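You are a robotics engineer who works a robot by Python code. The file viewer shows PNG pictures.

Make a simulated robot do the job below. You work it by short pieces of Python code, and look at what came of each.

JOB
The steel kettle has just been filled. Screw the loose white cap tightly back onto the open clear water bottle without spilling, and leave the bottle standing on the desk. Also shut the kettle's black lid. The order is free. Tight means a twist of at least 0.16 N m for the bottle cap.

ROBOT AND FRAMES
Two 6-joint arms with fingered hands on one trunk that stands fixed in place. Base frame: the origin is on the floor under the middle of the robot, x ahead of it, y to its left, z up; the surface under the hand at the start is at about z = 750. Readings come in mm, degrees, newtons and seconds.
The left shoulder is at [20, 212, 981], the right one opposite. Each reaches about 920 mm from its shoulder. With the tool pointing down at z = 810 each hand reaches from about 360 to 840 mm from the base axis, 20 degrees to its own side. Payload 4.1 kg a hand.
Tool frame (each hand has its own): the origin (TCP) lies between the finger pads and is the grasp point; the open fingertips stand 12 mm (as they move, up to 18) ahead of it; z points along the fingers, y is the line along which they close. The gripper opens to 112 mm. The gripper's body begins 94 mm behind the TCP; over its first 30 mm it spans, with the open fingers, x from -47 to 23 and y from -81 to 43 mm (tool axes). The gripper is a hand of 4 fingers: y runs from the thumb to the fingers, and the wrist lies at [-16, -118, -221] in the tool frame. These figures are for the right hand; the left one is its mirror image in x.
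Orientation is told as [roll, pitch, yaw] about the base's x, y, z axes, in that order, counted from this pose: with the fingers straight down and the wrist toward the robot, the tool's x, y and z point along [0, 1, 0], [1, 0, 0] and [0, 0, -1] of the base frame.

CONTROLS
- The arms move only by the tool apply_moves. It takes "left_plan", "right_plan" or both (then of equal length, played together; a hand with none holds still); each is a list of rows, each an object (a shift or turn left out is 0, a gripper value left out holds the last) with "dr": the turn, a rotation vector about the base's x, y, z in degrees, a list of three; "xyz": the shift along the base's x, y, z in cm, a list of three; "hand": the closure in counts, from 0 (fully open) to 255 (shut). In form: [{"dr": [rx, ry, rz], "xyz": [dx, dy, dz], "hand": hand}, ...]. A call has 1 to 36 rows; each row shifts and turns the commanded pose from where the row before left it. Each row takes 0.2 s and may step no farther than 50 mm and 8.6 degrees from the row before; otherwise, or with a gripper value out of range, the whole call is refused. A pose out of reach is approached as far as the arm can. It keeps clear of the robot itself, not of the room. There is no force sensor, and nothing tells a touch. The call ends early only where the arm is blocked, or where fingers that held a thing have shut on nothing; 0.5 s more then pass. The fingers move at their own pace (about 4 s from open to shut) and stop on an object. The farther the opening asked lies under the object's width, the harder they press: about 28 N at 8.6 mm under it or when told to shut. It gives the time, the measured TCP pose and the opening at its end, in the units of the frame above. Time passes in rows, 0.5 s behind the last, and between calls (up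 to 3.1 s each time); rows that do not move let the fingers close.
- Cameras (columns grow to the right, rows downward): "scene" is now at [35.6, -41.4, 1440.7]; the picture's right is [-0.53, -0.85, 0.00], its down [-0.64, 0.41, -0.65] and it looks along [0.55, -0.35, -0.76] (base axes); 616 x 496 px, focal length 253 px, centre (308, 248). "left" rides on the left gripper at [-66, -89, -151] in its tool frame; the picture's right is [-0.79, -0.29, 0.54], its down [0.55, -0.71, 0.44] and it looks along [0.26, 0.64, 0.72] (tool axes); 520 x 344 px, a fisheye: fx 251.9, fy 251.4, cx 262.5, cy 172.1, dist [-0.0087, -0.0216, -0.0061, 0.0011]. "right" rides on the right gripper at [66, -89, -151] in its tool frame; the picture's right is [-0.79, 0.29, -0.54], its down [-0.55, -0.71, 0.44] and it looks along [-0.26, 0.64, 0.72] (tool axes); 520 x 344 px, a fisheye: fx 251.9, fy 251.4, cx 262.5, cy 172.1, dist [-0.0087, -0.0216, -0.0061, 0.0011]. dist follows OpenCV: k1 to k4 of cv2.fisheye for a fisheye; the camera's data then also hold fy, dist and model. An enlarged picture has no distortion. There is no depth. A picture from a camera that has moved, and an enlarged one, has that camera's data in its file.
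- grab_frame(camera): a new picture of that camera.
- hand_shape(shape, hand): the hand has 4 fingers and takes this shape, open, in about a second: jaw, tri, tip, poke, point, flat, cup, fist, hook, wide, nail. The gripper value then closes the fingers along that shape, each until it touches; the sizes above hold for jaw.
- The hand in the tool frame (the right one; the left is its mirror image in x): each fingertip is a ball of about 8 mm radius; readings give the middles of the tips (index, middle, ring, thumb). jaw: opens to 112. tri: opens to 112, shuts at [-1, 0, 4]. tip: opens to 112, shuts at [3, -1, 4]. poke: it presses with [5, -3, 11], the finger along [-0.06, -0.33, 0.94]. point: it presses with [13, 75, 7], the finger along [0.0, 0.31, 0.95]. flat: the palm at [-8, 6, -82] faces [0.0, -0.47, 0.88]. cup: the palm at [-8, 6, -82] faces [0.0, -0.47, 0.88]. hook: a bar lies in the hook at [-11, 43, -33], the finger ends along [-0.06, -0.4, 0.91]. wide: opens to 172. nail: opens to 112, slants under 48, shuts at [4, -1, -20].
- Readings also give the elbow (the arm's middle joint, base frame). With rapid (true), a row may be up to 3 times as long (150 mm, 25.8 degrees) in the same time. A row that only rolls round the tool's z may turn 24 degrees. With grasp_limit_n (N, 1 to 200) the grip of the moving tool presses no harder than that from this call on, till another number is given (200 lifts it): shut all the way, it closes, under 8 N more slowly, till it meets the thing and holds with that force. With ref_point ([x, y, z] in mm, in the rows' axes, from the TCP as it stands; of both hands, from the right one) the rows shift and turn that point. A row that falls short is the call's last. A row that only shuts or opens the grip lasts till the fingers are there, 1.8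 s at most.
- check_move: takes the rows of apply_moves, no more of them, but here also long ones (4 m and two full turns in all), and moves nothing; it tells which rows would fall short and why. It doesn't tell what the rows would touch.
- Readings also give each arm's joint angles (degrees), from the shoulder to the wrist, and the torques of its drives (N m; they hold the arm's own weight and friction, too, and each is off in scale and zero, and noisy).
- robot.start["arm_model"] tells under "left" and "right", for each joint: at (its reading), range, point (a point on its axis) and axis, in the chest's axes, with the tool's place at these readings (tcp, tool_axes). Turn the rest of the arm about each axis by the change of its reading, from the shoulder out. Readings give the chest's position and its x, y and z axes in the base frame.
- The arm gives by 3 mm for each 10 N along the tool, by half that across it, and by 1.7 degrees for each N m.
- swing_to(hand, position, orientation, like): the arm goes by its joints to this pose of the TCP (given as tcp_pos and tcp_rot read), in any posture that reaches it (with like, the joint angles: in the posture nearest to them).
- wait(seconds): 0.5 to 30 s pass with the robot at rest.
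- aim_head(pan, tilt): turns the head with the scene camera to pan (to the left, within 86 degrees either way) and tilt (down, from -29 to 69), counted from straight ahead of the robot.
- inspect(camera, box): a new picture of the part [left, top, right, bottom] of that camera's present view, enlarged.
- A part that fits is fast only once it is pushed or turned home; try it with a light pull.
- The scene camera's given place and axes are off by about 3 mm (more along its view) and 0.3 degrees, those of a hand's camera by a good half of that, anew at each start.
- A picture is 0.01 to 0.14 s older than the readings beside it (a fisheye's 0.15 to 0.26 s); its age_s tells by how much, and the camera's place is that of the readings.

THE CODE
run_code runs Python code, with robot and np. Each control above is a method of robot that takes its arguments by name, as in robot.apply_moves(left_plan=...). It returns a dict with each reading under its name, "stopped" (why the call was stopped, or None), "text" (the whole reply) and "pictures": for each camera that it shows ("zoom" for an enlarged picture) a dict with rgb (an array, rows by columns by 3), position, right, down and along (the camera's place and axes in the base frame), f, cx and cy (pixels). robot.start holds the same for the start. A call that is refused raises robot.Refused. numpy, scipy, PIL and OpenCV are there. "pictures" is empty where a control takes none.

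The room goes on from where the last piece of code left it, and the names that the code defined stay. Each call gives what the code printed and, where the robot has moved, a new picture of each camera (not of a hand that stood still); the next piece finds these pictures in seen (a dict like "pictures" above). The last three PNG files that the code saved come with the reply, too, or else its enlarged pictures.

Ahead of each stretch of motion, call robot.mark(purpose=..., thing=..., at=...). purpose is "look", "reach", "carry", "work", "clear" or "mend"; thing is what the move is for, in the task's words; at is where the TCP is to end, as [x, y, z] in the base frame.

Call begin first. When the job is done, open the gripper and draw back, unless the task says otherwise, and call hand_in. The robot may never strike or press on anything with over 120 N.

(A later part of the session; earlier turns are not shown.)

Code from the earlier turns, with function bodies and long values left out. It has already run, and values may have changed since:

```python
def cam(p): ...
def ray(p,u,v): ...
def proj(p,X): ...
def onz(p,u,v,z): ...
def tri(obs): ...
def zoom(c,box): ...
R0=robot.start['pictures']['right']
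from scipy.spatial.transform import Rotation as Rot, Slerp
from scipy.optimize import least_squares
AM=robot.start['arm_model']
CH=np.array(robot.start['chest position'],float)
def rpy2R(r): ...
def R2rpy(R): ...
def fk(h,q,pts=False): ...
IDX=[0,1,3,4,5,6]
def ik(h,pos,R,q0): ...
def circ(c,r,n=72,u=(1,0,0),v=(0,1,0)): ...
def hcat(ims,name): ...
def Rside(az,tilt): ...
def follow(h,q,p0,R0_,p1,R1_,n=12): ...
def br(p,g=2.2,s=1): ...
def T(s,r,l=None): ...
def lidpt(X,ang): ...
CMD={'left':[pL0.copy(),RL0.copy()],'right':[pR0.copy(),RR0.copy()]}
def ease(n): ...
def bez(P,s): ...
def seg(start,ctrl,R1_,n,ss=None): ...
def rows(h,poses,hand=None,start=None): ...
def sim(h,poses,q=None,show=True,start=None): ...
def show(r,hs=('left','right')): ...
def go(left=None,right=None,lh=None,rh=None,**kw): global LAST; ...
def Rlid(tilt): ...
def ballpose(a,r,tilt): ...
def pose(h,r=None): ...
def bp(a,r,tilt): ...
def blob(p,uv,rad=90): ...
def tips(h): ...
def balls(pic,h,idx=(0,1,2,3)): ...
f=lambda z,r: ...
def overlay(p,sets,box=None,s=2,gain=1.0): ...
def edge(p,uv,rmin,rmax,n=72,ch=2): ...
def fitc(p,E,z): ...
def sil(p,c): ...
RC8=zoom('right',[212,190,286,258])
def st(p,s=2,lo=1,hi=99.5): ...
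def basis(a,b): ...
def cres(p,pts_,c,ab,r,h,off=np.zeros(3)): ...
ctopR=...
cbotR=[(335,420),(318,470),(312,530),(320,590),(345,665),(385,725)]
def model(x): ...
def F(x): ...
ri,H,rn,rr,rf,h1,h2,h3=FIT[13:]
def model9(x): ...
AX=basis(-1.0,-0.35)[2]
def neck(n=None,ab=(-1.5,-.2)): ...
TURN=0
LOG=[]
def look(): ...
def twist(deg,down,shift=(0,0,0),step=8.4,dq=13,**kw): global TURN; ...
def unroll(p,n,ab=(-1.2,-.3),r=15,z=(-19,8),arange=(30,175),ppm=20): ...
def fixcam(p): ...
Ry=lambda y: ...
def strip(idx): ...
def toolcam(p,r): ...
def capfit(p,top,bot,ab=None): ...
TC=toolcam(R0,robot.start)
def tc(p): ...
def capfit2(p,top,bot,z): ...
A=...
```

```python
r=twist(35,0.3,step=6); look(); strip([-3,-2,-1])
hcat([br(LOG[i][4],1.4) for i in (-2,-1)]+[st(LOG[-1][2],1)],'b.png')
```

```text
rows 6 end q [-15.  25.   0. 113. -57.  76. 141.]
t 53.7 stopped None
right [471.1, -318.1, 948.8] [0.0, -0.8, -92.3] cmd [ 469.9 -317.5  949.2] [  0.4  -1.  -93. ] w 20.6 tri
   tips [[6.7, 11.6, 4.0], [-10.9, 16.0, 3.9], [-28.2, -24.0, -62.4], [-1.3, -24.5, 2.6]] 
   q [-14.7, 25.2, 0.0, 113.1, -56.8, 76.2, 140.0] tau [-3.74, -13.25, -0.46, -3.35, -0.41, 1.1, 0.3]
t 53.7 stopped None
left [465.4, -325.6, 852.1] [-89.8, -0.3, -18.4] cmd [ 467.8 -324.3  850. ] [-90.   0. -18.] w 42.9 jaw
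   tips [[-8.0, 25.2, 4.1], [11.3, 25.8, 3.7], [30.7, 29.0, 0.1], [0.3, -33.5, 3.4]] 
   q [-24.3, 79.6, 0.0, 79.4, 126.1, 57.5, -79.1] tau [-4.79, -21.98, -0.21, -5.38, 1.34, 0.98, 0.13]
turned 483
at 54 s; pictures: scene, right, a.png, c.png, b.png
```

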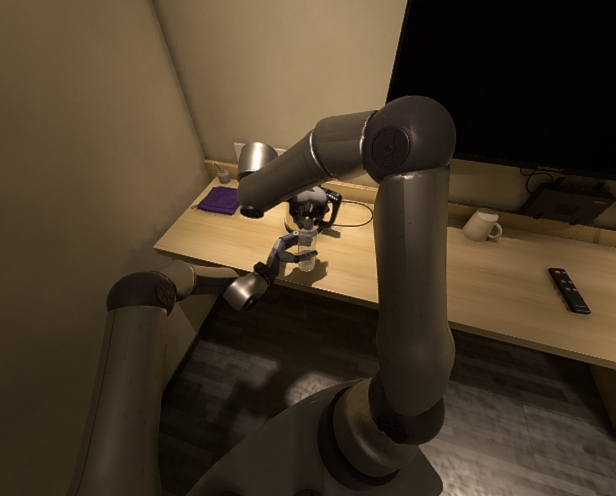

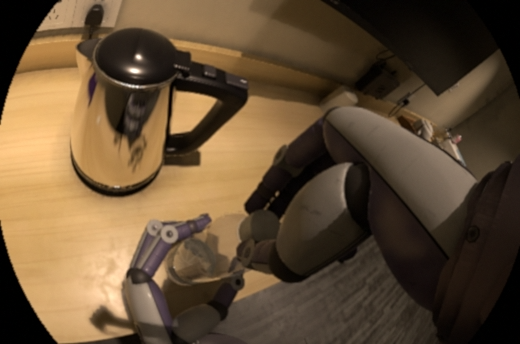

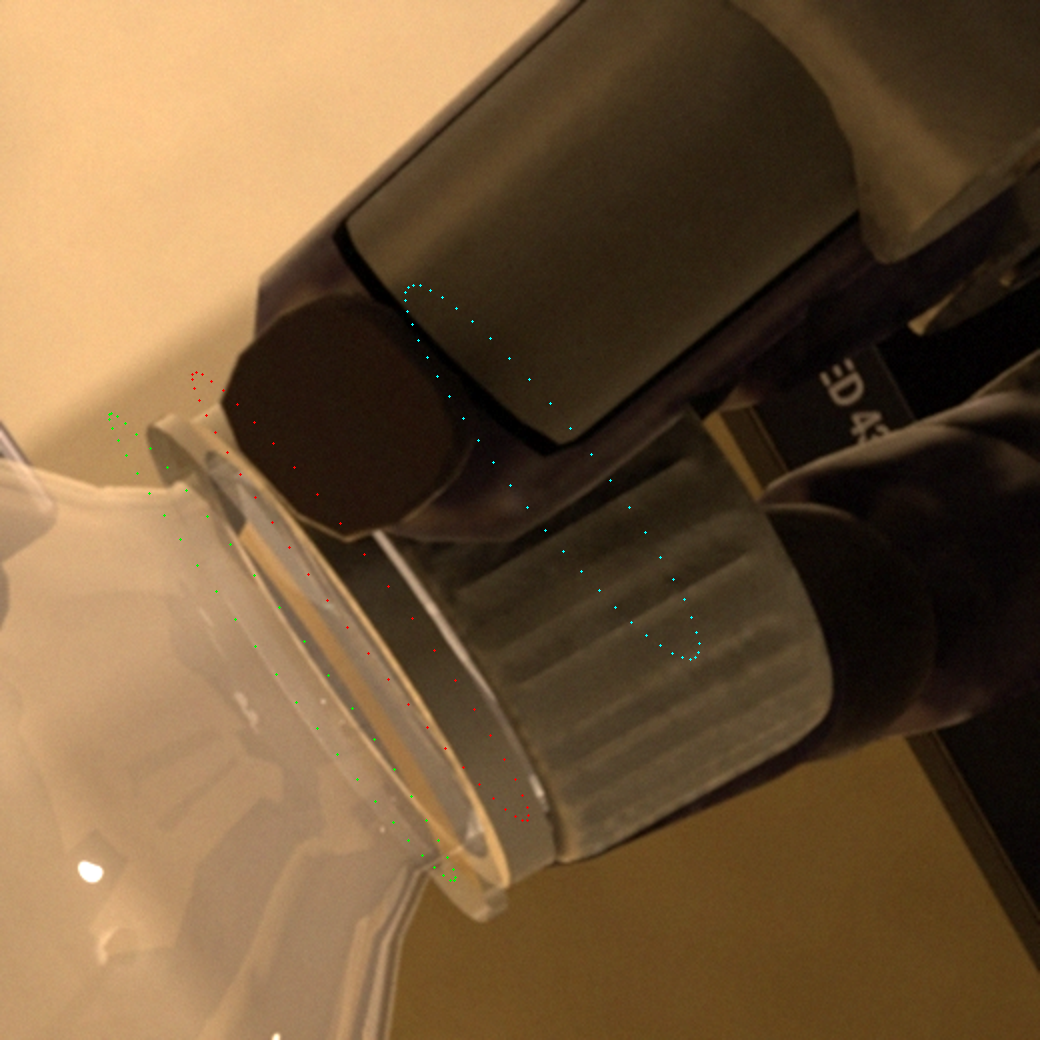

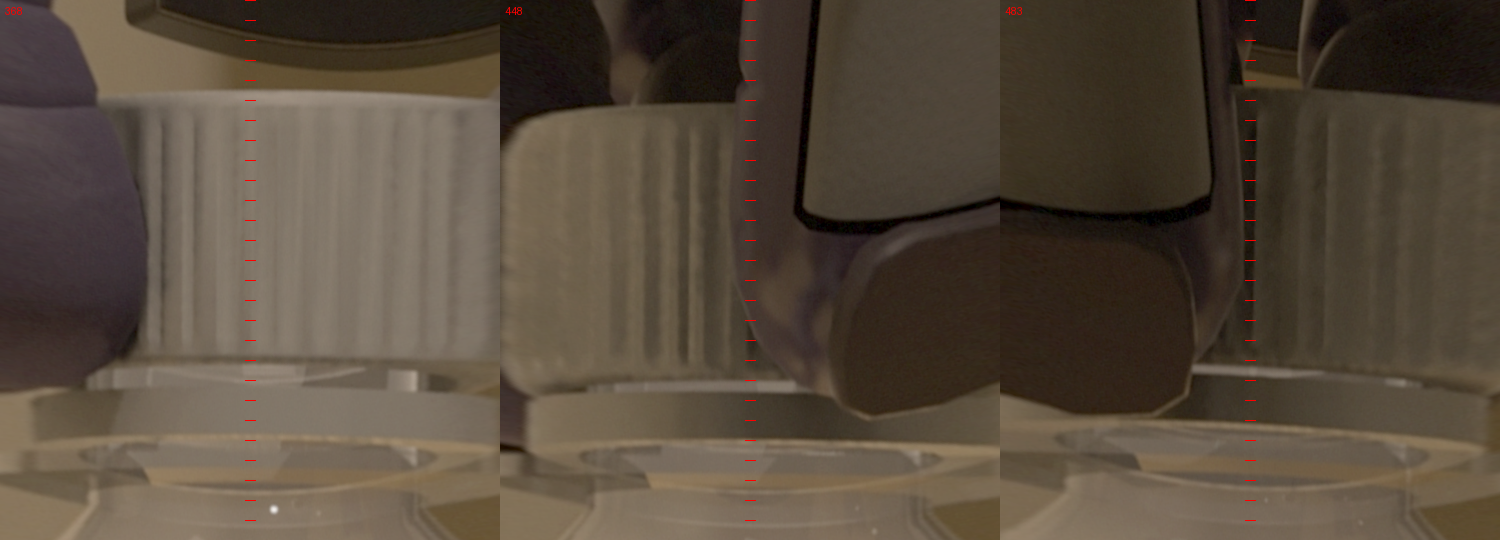

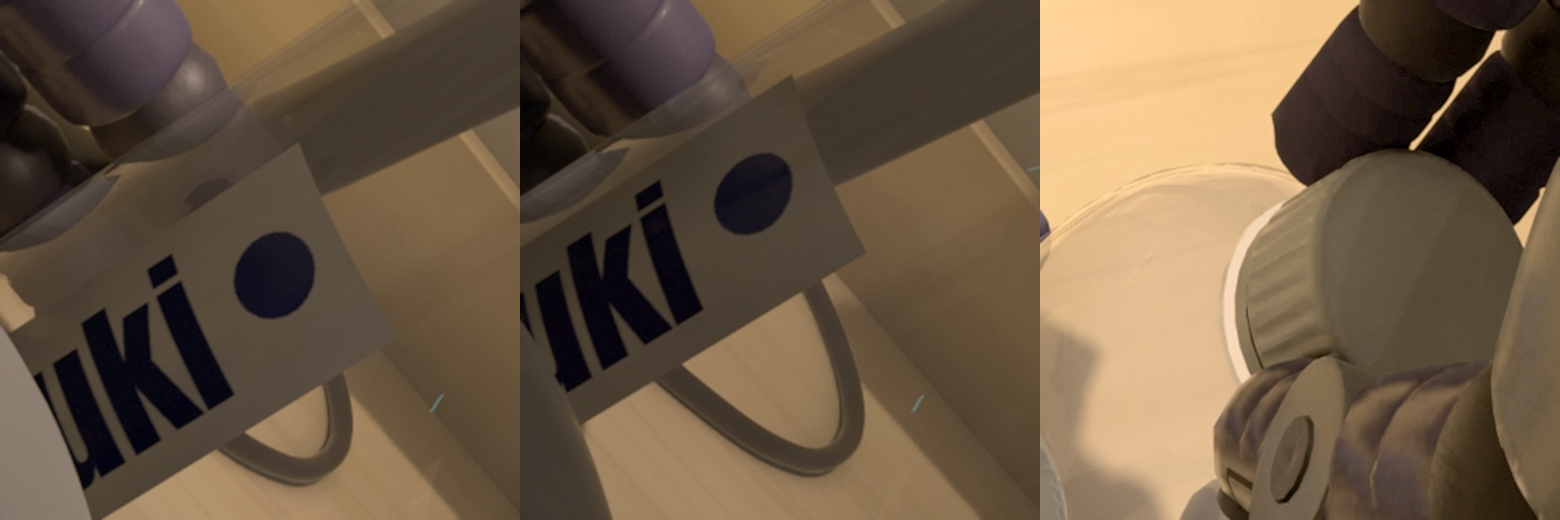

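```python
def jac(h,q,pt):
    p,R=fk(h,q); loc=R.T@(pt-p); J=[]
    for i in IDX:
        q1=np.array(q,float);q1[i]+=.01;p1,R1_=fk(h,q1)
        J.append(np.r_[(p1+R1_@loc-pt)/1000,Rot.from_matrix(R1_@R.T).as_rotvec()]/np.radians(.01))
    return np.array(J)
def jac(h,q,pt):
    p,R=fk(h,q); J=[]
    for i in IDX:
        q1=np.array(q,float);q1[i]+=1e-3;p1,R1_=fk(h,q1); D=R1_@np.linalg.inv(R)
        J.append(np.r_[(p1+D@(pt-p)-pt)/1000,Rot.from_matrix(D).as_rotvec()]/np.radians(1e-3))
    return np.array(J)
base=np.mean([[-6.54,-21.78,-4.44,0.64,1.39,-0.11],[-6.95,-21.9,-4.64,0.65,1.53,-0.07],[-6.98,-21.38,-4.6,0.63,1.55,-0.09],[-6.51,-21.63,-4.1,0.65,1.4,-0.1]],0)
sg=np.array([.25,.25,.25,.07,.07,.05])
for T_,*_,rr_ in LOG:
    J=jac('left',rr_['left_joint angles'],np.array([467.5,-316.5,850.])); Ji=np.linalg.inv(J)
    w=Ji@(np.array(rr_['left_joint torques'])[IDX]-base)
    print(T_,'left hand exerts F',w[:3],'M',w[3:],'sd Mz %.2f'%np.linalg.norm(Ji[5]*sg))
g=robot.grab_frame(camera='left'); print(g.keys())
SB10=zoom('scene',[275,205,345,285])
hcat([br(LOG[0][3],1.4,2).crop((0,100,1040,900)).resize((780,600)),br(LOG[-1][3],1.4,2).crop((0,100,1040,900)).resize((780,600))],'a.png'); br(SB10,1.3).save('b.png')
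```

```text
0 left hand exerts F [-1.21  1.18  0.29] M [0.14 0.04 0.34] sd Mz 0.31
75 left hand exerts F [-1.25  0.23  1.75] M [0.51 0.05 0.74] sd Mz 0.31
190 left hand exerts F [ 0.06 -1.81  0.83] M [0.31 0.03 0.2 ] sd Mz 0.31
278 left hand exerts F [-0.15  0.46  0.76] M [-0.08  0.   -0.23] sd Mz 0.31
278 left hand exerts F [ 0.61 -1.08 -0.81] M [-0.27 -0.07 -0.17] sd Mz 0.31
368 left hand exerts F [ 2.46 -1.28 -0.51] M [-0.11  0.05 -0.29] sd Mz 0.31
448 left hand exerts F [ 1.19  0.01 -0.71] M [0.02 0.13 0.05] sd Mz 0.31
483 left hand exerts F [ 5.   -0.35 -1.26] M [-0.04  0.2  -0.44] sd Mz 0.31
dict_keys(['stopped', 'text', 'taken', 'pictures'])
at 54 s; pictures: a.png, b.png
```

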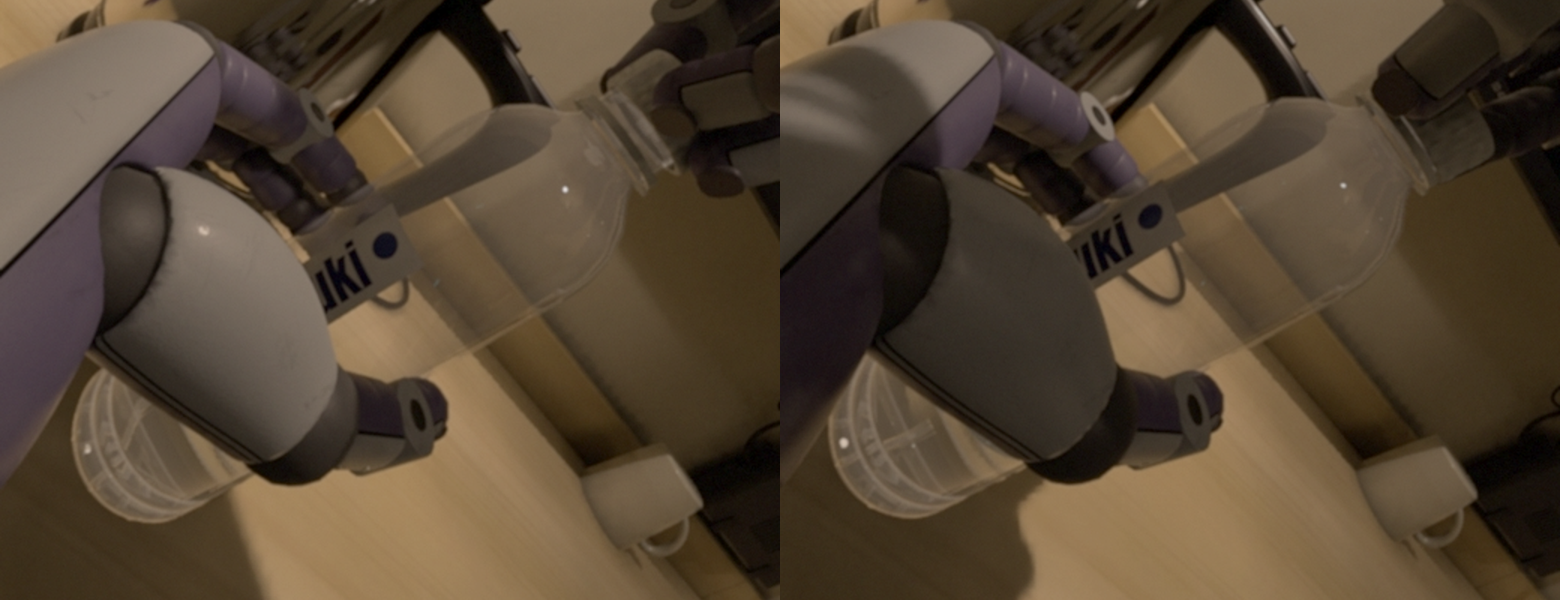

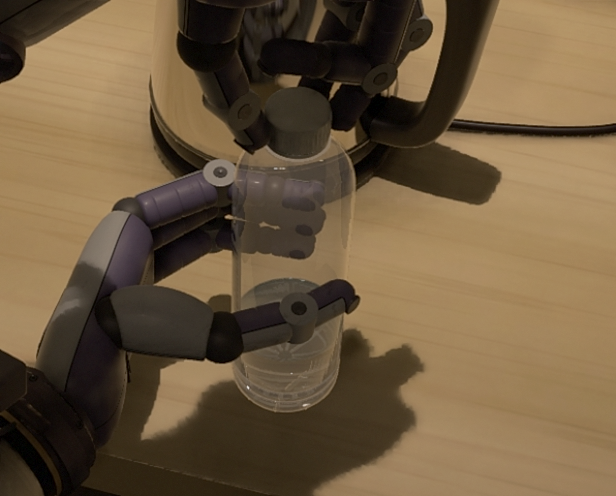

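```python
print(len(LOG))
for T_,*_,rr_ in LOG:
    q=rr_['right_joint angles']; p,R,Pj=fk('right',q,1); J=jac('right',q,Pj[5]); A=J[3:,3:]
    tau=np.array(rr_['right_joint torques'])[IDX]
    Mw=R.T@np.linalg.solve(A,tau[3:]); n=R.T@(p+R@[-2,-1,4]-Pj[5]); 
    k=np.linalg.solve(A.T,R@n/n[2])
    print(T_,'moment at wrist (tool axes)',Mw,'twist %.2f +- %.2f'%(Mw@n/n[2],np.linalg.norm(k*[.06,.06,.04])),'k',k,'lin',abs(J[3:,:3]).max().round(3))
```

```text
8
0 moment at wrist (tool axes) [-0.01  0.39 -0.22] twist -0.02 +- 0.05 k [ 0.09 -0.18  1.14] lin 0.056
75 moment at wrist (tool axes) [0.28 0.15 0.11] twist 0.21 +- 0.05 k [-0.1  -0.18  1.17] lin 0.043
190 moment at wrist (tool axes) [ 0.06  0.19 -0.09] twist 0.01 +- 0.04 k [0.2  0.12 0.99] lin 0.057
278 moment at wrist (tool axes) [-0.19  0.49 -0.27] twist -0.03 +- 0.05 k [ 0.2  -0.02  1.15] lin 0.055
278 moment at wrist (tool axes) [-0.1   0.4  -0.17] twist 0.04 +- 0.05 k [ 0.03 -0.2   1.11] lin 0.051
368 moment at wrist (tool axes) [ 0.34 -1.5   1.21] twist 0.45 +- 0.07 k [-0.57 -0.02  1.65] lin 0.049
448 moment at wrist (tool axes) [-1.19  0.2   0.16] twist 0.19 +- 0.04 k [0.19 0.12 1.01] lin 0.055
483 moment at wrist (tool axes) [-1.16 -0.08  0.44] twist 0.32 +- 0.04 k [0.19 0.07 1.07] lin 0.046
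at 54 s; pictures: none, as the robot has not moved
```

```python
CT=np.array([-4.5,-2.3,11.0])
p,R=CMD['right']; c=p+R@CT; P=[(p,R)]
for s in (1/3,2/3,1):
    R1_=Rot.from_rotvec(-AX*np.radians(12*s)).as_matrix()@R
    P.append((c+np.array([2.0,0,0])*s-R1_@CT,R1_))
robot.mark(purpose='work',thing='white cap',at=P[-1][0].round(0).tolist())
r=go(left=[tuple(CMD['left'])]*4,right=P,lh=255,rh=255,grasp_limit_n=22); TURN+=12
look(); strip([-3,-2,-1])
hcat([br(LOG[i][4],1.4) for i in (-2,-1)]+[st(LOG[-1][2],1)],'b.png')
def twistNm(rr_):
    q=rr_['right_joint angles']; p,R,Pj=fk('right',q,1); A=jac('right',q,Pj[5])[3:,3:]
    Mw=R.T@np.linalg.solve(A,np.array(rr_['right_joint torques'])[IDX][3:]); n=R.T@(p+R@[-4,-2,4]-Pj[5]); return Mw,Mw@n/n[2]
print(twistNm(r))
```

```text
t 55.0 stopped None
left [465.8, -325.5, 852.1] [-89.9, -0.1, -18.5] cmd [ 467.8 -324.3  850. ] [-90.   0. -18.] w 38.8 jaw
   tips [[-8.0, 23.5, 4.8], [11.6, 24.6, 3.5], [30.7, 26.6, -0.4], [0.2, -31.3, 3.2]] 
   q [-24.3, 79.6, 0.0, 79.3, 126.0, 57.4, -78.9] tau [-4.91, -22.11, -0.51, -5.01, 1.18, 1.16, 0.02]
right [470.3, -318.1, 946.9] [0.2, -0.3, -104.4] cmd [ 471.3 -318.4  949.2] [   0.6   -0.9 -105. ] w 19.5 tri
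   tips [[6.7, 11.6, 4.0], [-10.9, 16.0, 3.9], [-28.2, -24.0, -62.4], [-1.7, -23.3, 3.1]] 
   q [-14.4, 28.4, 0.0, 106.3, -50.4, 82.2, 145.3] tau [-4.93, -13.51, -0.63, -3.82, -0.81, 1.1, 0.3]
(array([-1.39,  0.24,  0.19]), np.float64(0.23941511418680692))
at 55 s; pictures: scene, right, left, a.png, c.png, b.png
```

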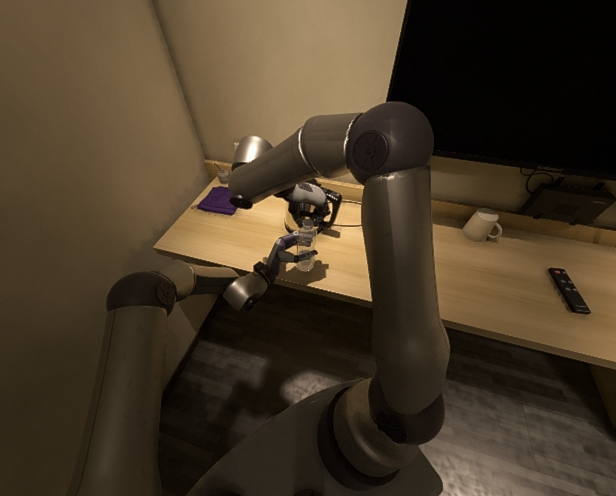

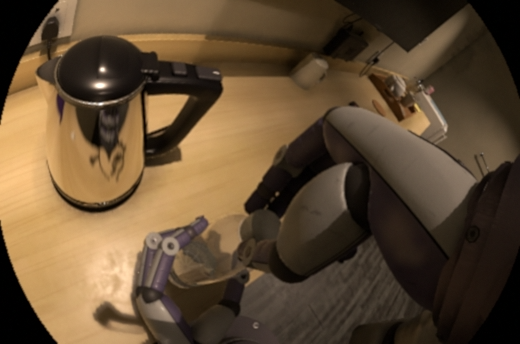

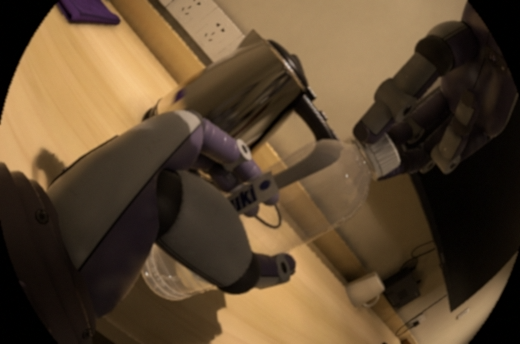

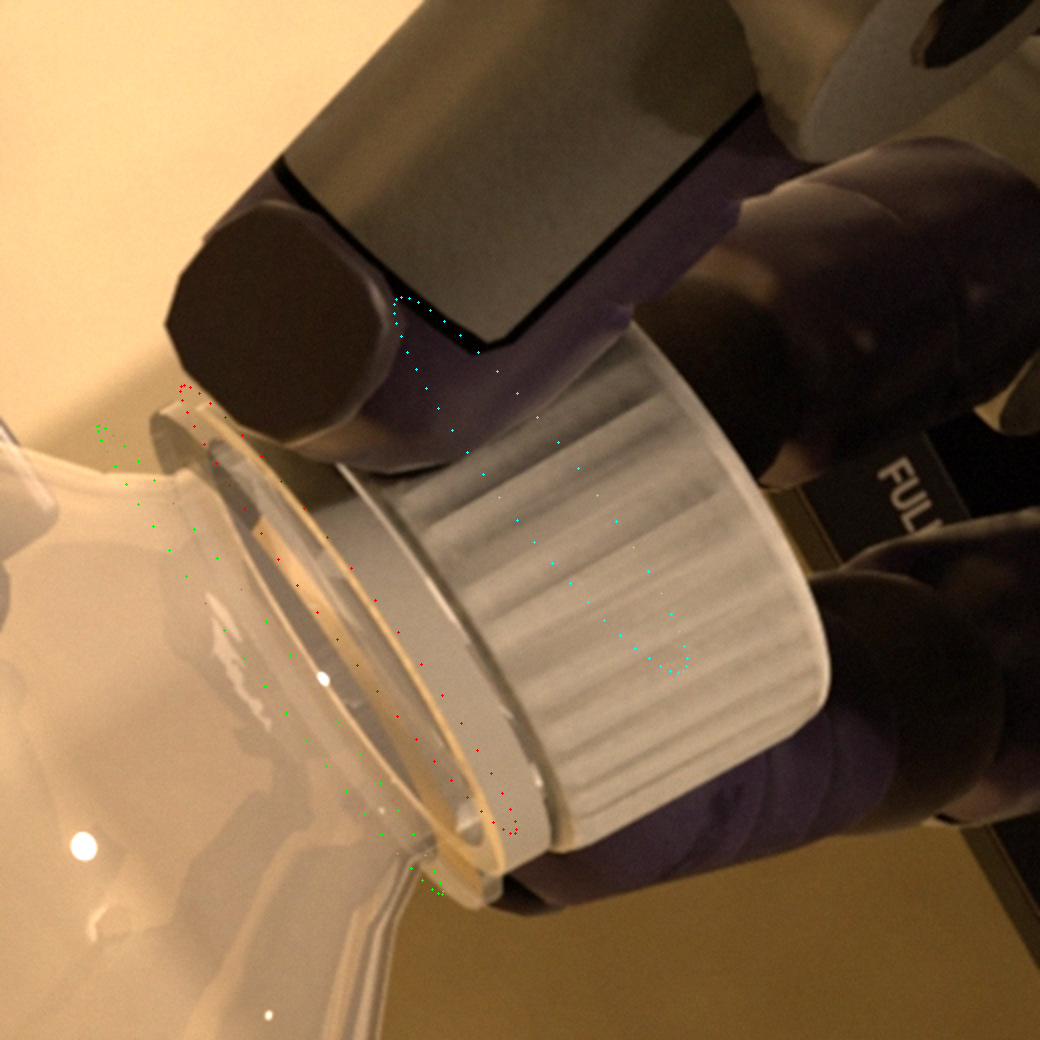

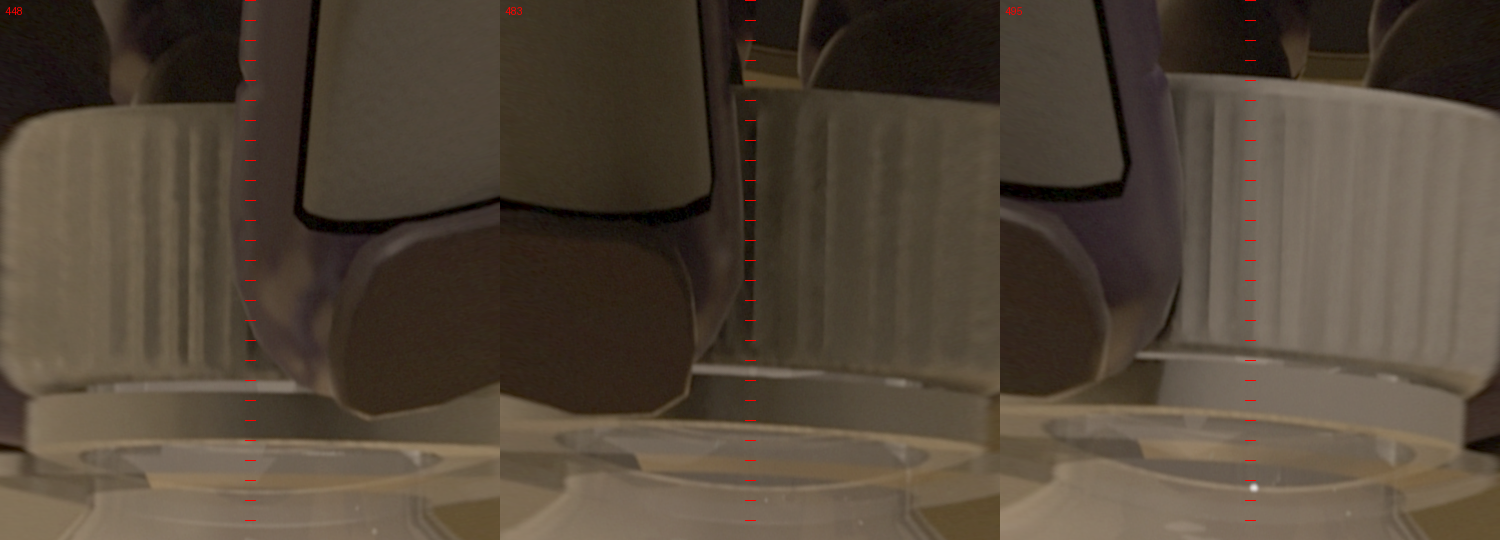

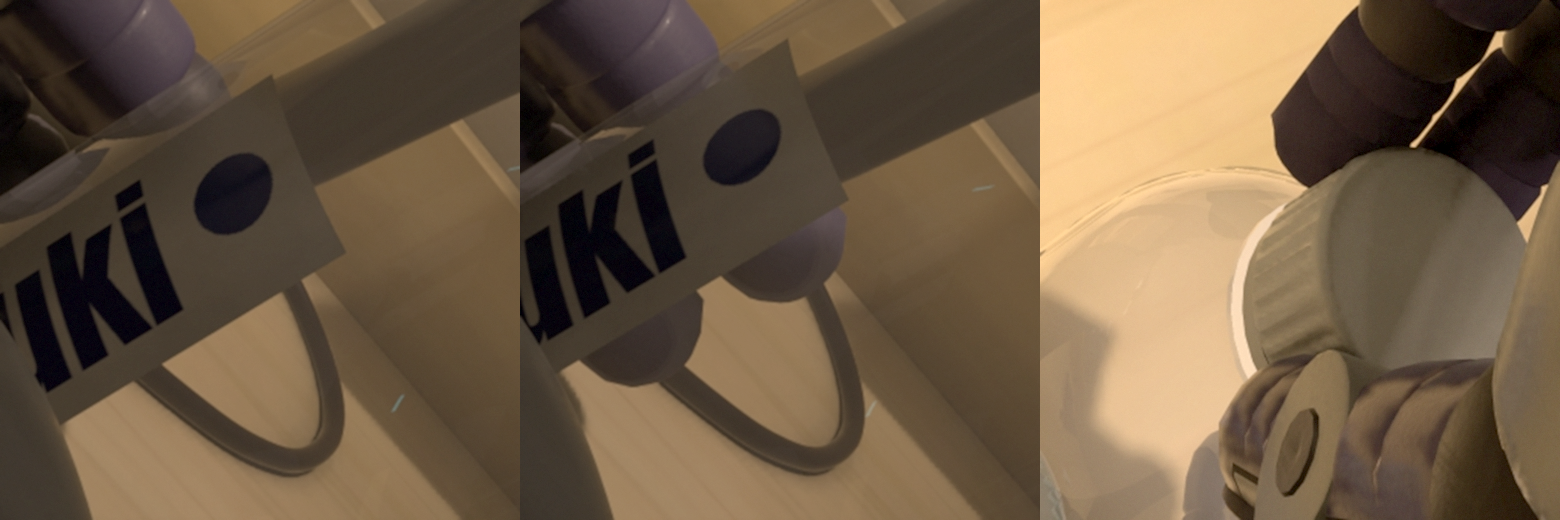

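```python
def frames(h,q):
    m=AM[h]; R=np.eye(3); t=np.zeros(3); out=[]
    for i in IDX:
        p=np.array(m['point'][i],float); a=np.array(m['axis'][i],float); a/=np.linalg.norm(a)
        pw=R@p+t+CH; aw=R@a
        Ri=Rot.from_rotvec(a*np.radians(q[i]-m['at'][i])).as_matrix(); t=t+R@(p-Ri@p); R=R@Ri
        out.append((pw/1000,aw,R.copy()))
    return out
def regr(q):
    Fr=frames('right',q); Y=np.zeros((6,30)); g=np.array([0,0,9.81])
    for j in range(6):
        pj,aj,_=Fr[j]; Y[j,24+j]=1
        for k in range(j,6):
            pk,_,Rk=Fr[k]; Y[j,4*k]=aj@np.cross(pk-pj,g)
            for c in range(3): Y[j,4*k+1+c]=aj@np.cross(Rk[:,c],g)
    return Y
D=[([-7.5,-9.6,94.4,-42.3,67.5,38.8],[-2.47,-4.98,-6.05,-1.29,-0.81,0.12]),([-7.5,-9.6,94.4,-42.3,67.5,38.8],[-2.6,-4.97,-5.92,-1.28,-0.83,0.13]),
([30.1,21.1,69.0,22.1,60.8,-71.0],[-5.09,-17.84,-6.02,0.26,-0.33,0.16]),([12.2,44.0,29.8,2.5,79.9,-47.6],[-7.68,-21.05,-5.98,-0.25,-0.46,0.17]),([12.2,44.0,29.8,2.5,79.9,-47.6],[-7.75,-20.76,-5.83,-0.22,-0.52,0.08]),
([-8.2,61.1,55.7,1.9,35.4,-37.9],[-8.77,-23.56,-5.74,-0.28,-0.83,0.09]),([-6.6,64.5,57.6,3.7,30.2,-41.0],[-9.15,-23.51,-5.5,-0.31,-0.78,0.12]),
([2.8,40.4,54.2,6.1,111.4,-133.3],[-7.43,-18.31,-5.14,-0.2,0.62,0.14]),([2.8,40.7,57.4,4.9,109.6,-132.7],[-6.92,-18.54,-5.31,-0.22,0.76,0.07]),([7.1,33.4,69.3,11.8,91.9,-117.9],[-6.68,-18.37,-5.74,-0.11,0.42,0.11])]
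def q7(x): q=np.zeros(7);q[IDX]=x;return q
sg=np.array([.2,.2,.2,.05,.05,.035])
A=np.vstack([regr(q7(q))/sg[:,None] for q,_ in D]); b=np.concatenate([np.array(t)/sg for _,t in D])
ps=np.r_[[1,.5,.5,.5]*3,[.5,.1,.1,.1],[.5,.03,.03,.03],[.5,.1,.1,.1],[.6]*3,[.15]*3]; p0_=np.r_[[1,0,0,0]*6,[0]*6]
Cv=np.linalg.inv(A.T@A+np.diag(1/ps**2)); th=Cv@(A.T@b+p0_/ps**2); print('res',np.std(A@th-b))
def wrench(rr_):
    q=rr_['right_joint angles']; p,R=fk('right',q); Ji=np.linalg.inv(jac('right',q,p+R@[-3,-2,4])); Y=regr(q)
    w=Ji@(np.array(rr_['right_joint torques'])[IDX]-Y@th); C=Ji@(Y@Cv@Y.T+np.diag(sg**2))@Ji.T
    Hh=np.zeros((2,6));Hh[0,3]=Hh[1,4]=1; K=C@Hh.T@np.linalg.inv(Hh@C@Hh.T+np.eye(2)*.06**2)
    return w-K@Hh@w,np.sqrt(np.diag(C-K@Hh@C))
for T_,*_,rr_ in LOG:
    w,s_=wrench(rr_); print(T_,'F',w[:3],'M',w[3:],'sd',s_[[0,5]])
SB11=zoom('scene',[275,205,345,285]); RB11=zoom('right',[140,190,290,320]); LB11=LOG[-1][3]
def bott(n,ab):
    u,v,w=basis(*ab); return [circ(n-w*h,r,40,u,v) for h,r in((h3,rf),(45,28.5),(100,28.5),(150,28.5),(194,27))]
n_=np.array([466.5,-312.5,948.5]); ab=(2.8,-1.6)
hcat([overlay(SB11,bott(n_,ab),(150,50,450,470),2,1.7),overlay(RB11,bott(n_,ab),None,2,2)],'a.png');overlay(LB11,bott(n_,ab),None,2,2).save('b.png')
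```

```text
res 1.1962455400024932
0 F [ 0.21  0.05 -3.  ] M [-0.01 -0.02  0.03] sd [0.39 0.05]
75 F [-1.01  0.5  -5.12] M [-0.07 -0.01 -0.08] sd [0.33 0.05]
190 F [-1.58  1.71 -6.6 ] M [ 0.01  0.   -0.02] sd [0.64 0.06]
278 F [ 0.44 -1.16 -7.75] M [-0.    0.03  0.02] sd [0.41 0.06]
278 F [ 0.46 -0.7   1.34] M [-0.    0.01  0.01] sd [0.35 0.05]
368 F [-1.35 -1.53 -1.86] M [-0.   -0.05 -0.05] sd [0.42 0.06]
448 F [-0.47 -0.04 -0.51] M [-0.    0.02 -0.22] sd [0.58 0.06]
483 F [-2.33 -1.86 -2.97] M [ 0.04 -0.04 -0.31] sd [0.4  0.06]
495 F [-1.37 -1.05 -1.61] M [-0.04 -0.   -0.25] sd [0.38 0.05]
at 55 s; pictures: a.png, b.png
```

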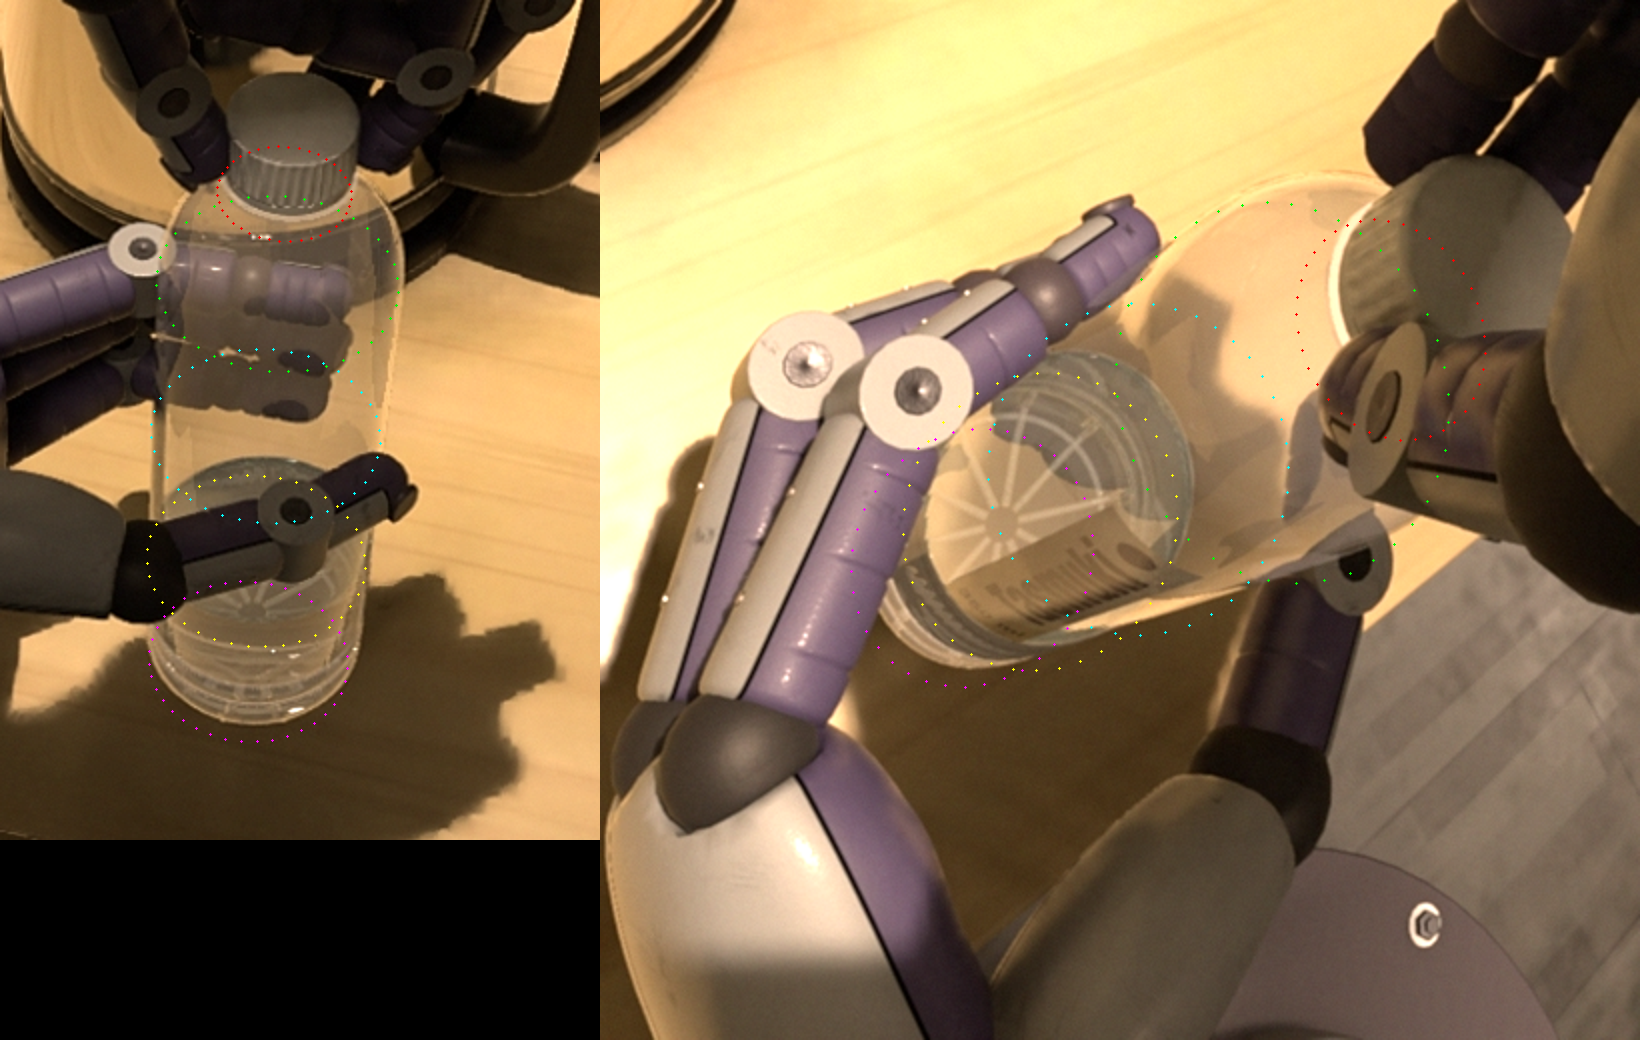

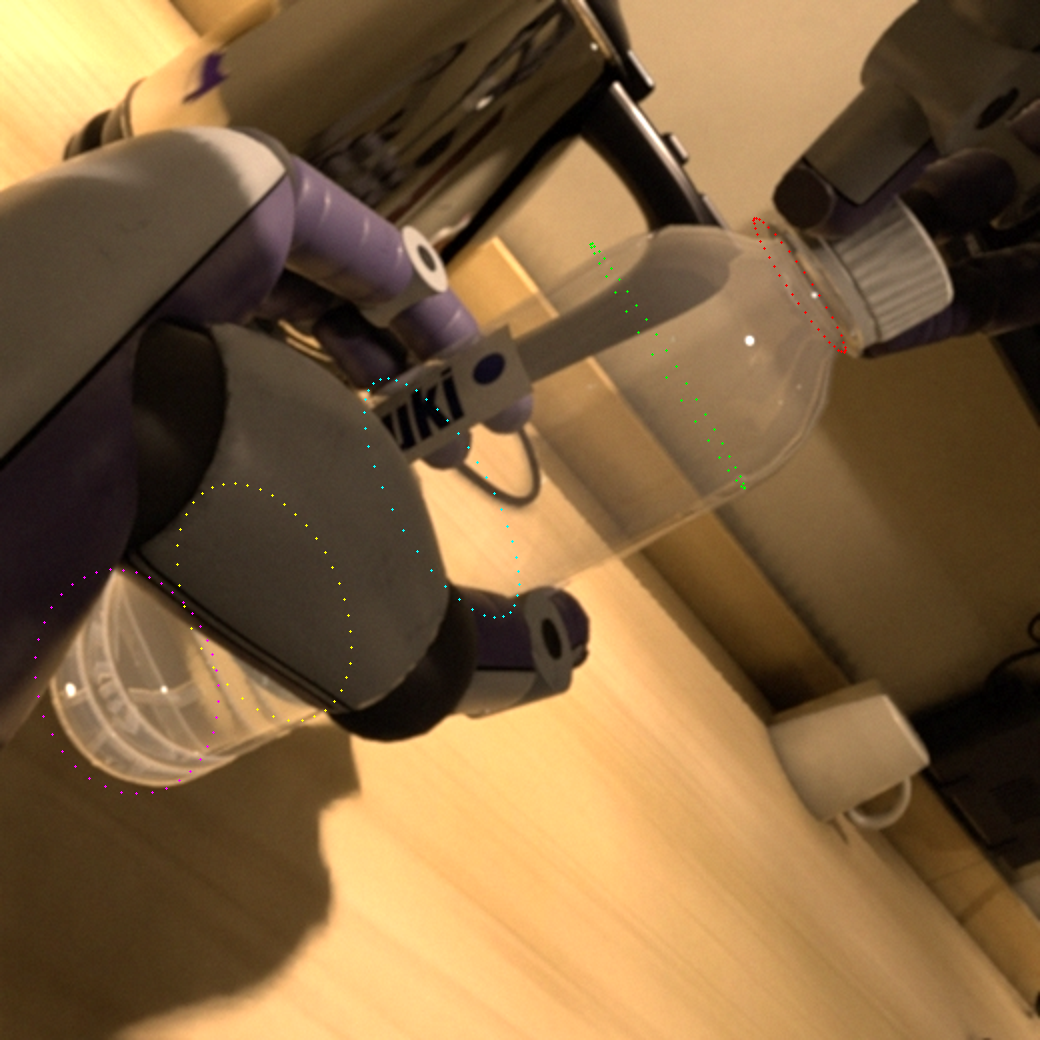

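```python
p,R=CMD['left']; pe=p-135*R[:,2]+[0,0,25]
PL=[(p,R)]+seg(CMD['left'],[p-80*R[:,2],pe],R,7)
print(robot.check_move(left_plan=rows('left',PL,20))['text'])
robot.mark(purpose='clear',thing='water bottle',at=pe.round(0).tolist())
r=go(left=PL,lh=[60]+[20]*7); show(r,['right']); print(wrench(r))
SB12=zoom('scene',[275,205,345,285]); RB12=zoom('right',[140,190,290,320]); LB12=zoom('left',[190,140,430,335])
n_=np.array([466.5,-315.5,950]); ab=(2.8,-1.6)
hcat([overlay(SB12,bott(n_,ab),(150,50,450,470),2,1.7),overlay(RB12,bott(n_,ab),None,2,1.6)],'a.png');overlay(LB12,bott(n_,ab),None,2,2).save('b.png')
```

```text
every row is in reach
left fingertips at the last pose, as now bent (base frame): [[530.0, -208.0, 884.0], [532.0, -207.0, 865.0], [535.0, -204.0, 845.0], [478.0, -189.0, 876.0]]
t 58.3 stopped None
left [509.4, -195.4, 876.3] [-89.8, -0.1, -17.9] cmd [ 509.5 -195.9  875. ] [-90.   0. -18.] w 102.6 jaw
   tips [[-12.2, 59.0, 4.5], [10.5, 58.8, 4.7], [34.4, 58.7, 0.5], [-0.2, -60.6, 2.8]] 
   q [-11.0, 69.5, 0.0, 86.2, 111.2, 60.2, -73.0] tau [-7.65, -20.54, -0.34, -4.1, 0.82, 1.47, -0.08]
t 58.3 stopped None
right [469.8, -318.7, 948.7] [0.5, -0.7, -105.0] cmd [ 471.3 -318.4  949.2] [   0.6   -0.9 -105. ] w 21.8 tri
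   tips [[6.9, 13.2, 3.7], [-11.4, 16.7, 3.5], [-28.2, -24.0, -62.4], [0.0, -23.3, 3.2]] 
   q [-14.4, 28.6, 0.0, 106.2, -50.4, 82.5, 146.0] tau [-5.79, -13.47, -0.73, -4.48, -1.28, 0.82, 0.18]
(array([ 0.18, -0.41, -0.48, -0.06,  0.01, -0.04]), array([0.38, 0.46, 0.59, 0.06, 0.06, 0.05]))
at 58 s; pictures: scene, left, a.png, b.png
```

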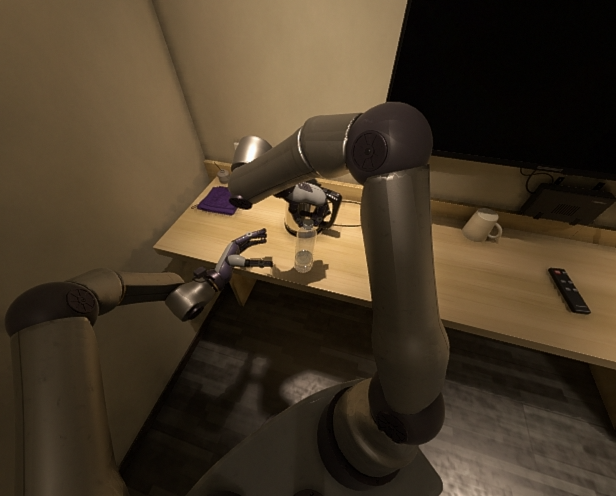

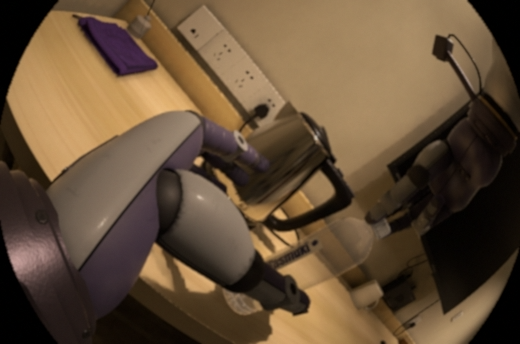

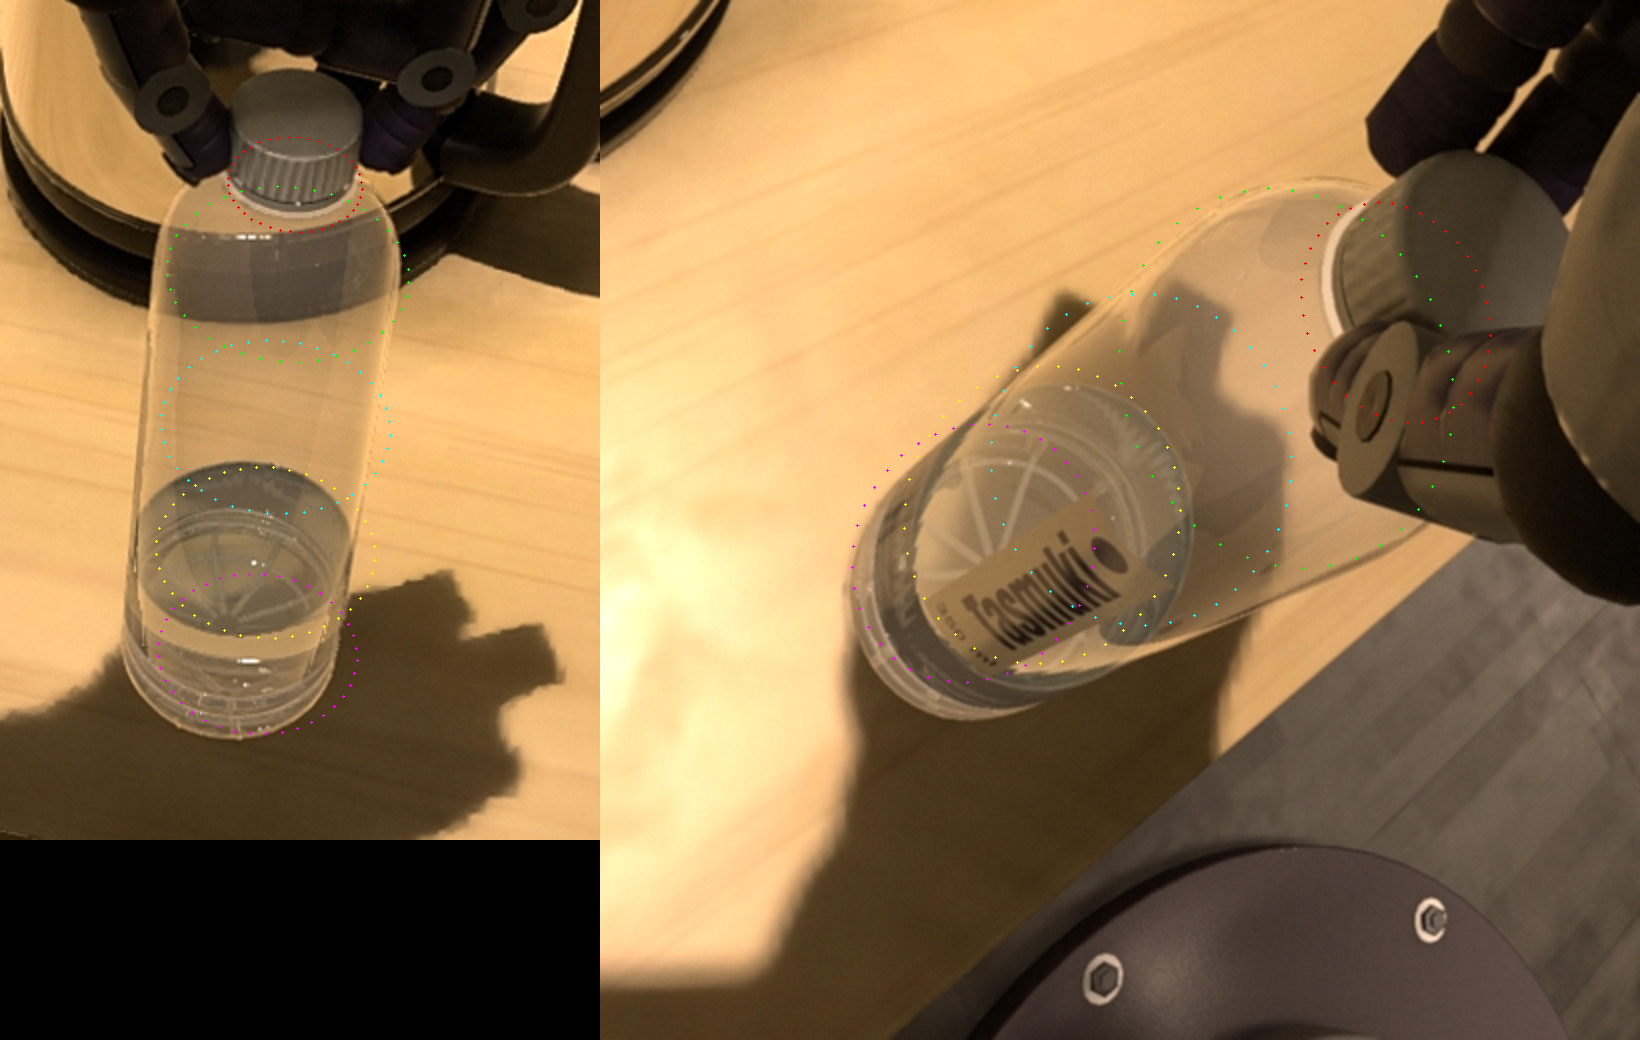

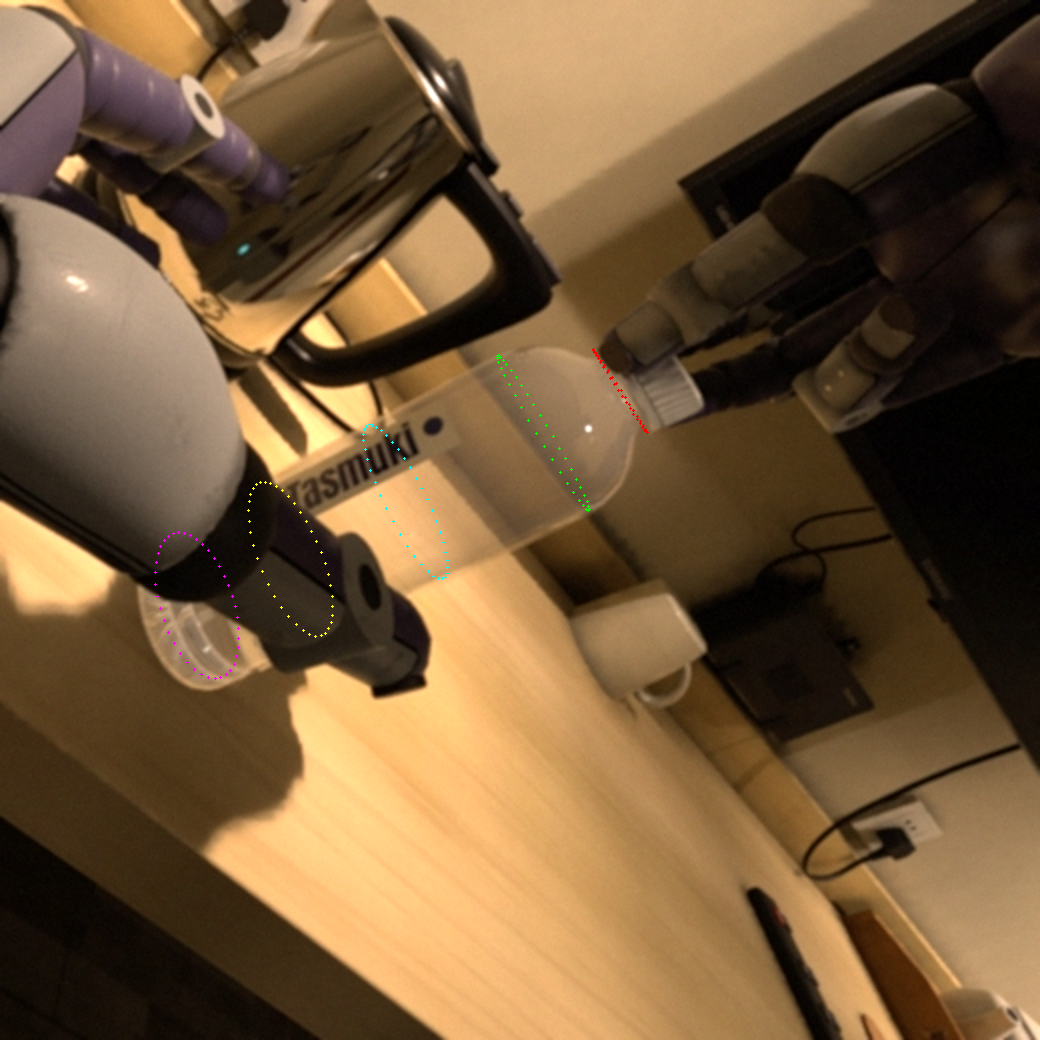

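```python
top=onz(SB12,298.5,107,952.5); print('top scene',top)
print('star',tri([(SB12,264,358.5),(RB12,192.5,286.5)]),'water',tri([(SB12,272,324.5),(RB12,227.5,266.5)]))
# side silhouettes -> axis
def lines(p,L,x,r=28.7):
    w=basis(x[2],x[3])[2]; c=np.array([x[0],x[1],850.]); out=[]
    for u,v in L:
        o,d=ray(p,u,v); n=np.cross(d,w); n/=np.linalg.norm(n); out.append(abs((c-o)@n)-r)
    return out
LS=[(a/2+150,b/2+50) for a,b in[(150,300),(143,420),(135,520),(127,600),(398,300),(380,410),(360,510),(345,600)]]
LR=[((a-600)/2,b/2) for a,b in[(1130,277),(1040,355),(950,432),(1400,537),(1280,595),(1130,662)]]
def F2(x):
    return np.r_[lines(SB12,LS,x[:4]),lines(RB12,LR,np.r_[x[:2]+x[4:6],x[2:4]]),x[4:6]*.1]
s=least_squares(F2,[470,-308,5,-1.6,0,0]); print(s.x,np.std(s.fun)); BF=s.x
```

```text
top scene [ 469.61 -317.08  952.5 ]
star (array([ 473.79, -298.14,  775.  ]), [0.1, 0.1]) water (array([ 470.07, -301.92,  805.82]), [0.5, 0.5])
[ 469.83 -305.79    5.41   -1.57   -3.28   -3.52] 0.3292495944416077
at 58 s; pictures: none, as the robot has not moved
```

```python
p,R=CMD['right']; piv=np.array([472.8,-297.0,752.5]); P=[]
for s_ in ease(5):
    Q=Rot.from_rotvec(np.array([-5.4,1.55,0])*s_,degrees=True).as_matrix()
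    P.append((piv+Q@(p-piv)-[0,0,3.0*s_],Q@R))
t=robot.check_move(right_plan=rows('right',P))['text'];print(t)
robot.mark(purpose='carry',thing='water bottle',at=P[-1][0].round(0).tolist())
r=go(right=P); print(wrench(r))
SB13=zoom('scene',[275,205,345,285]); RB13=zoom('right',[140,190,290,320]); LB13=zoom('left',[190,140,430,335])
n_=np.array([472.5,-296.6,950]); ab=(0,0)
hcat([overlay(SB13,bott(n_,ab),(130,50,430,470),2,1.7),overlay(LB13,bott(n_,ab),None,2,2)],'a.png')
```

```text
every row is in reach
right fingertips at the last pose, as now bent (base frame): [[480.0, -315.0, 944.0], [461.0, -314.0, 945.0], [457.0, -263.0, 1007.0], [482.0, -279.0, 941.0]]
t 59.8 stopped None
right [476.3, -299.5, 947.6] [0.3, -6.1, -104.9] cmd [ 476.6 -299.8  947.3] [   0.5   -6.5 -105. ] w 19.7 tri
   tips [[6.9, 13.2, 3.7], [-11.4, 16.7, 3.5], [-28.2, -24.0, -62.4], [0.2, -22.1, 2.5]] 
   q [-17.6, 32.9, 0.0, 103.8, -51.2, 87.7, 149.0] tau [-5.98, -13.97, -0.44, -4.07, -0.81, 0.66, 0.06]
(array([-0.58,  0.5 , -2.24, -0.01,  0.  ,  0.02]), array([0.39, 0.49, 0.56, 0.06, 0.06, 0.06]))
at 60 s; pictures: scene, right, a.png
```

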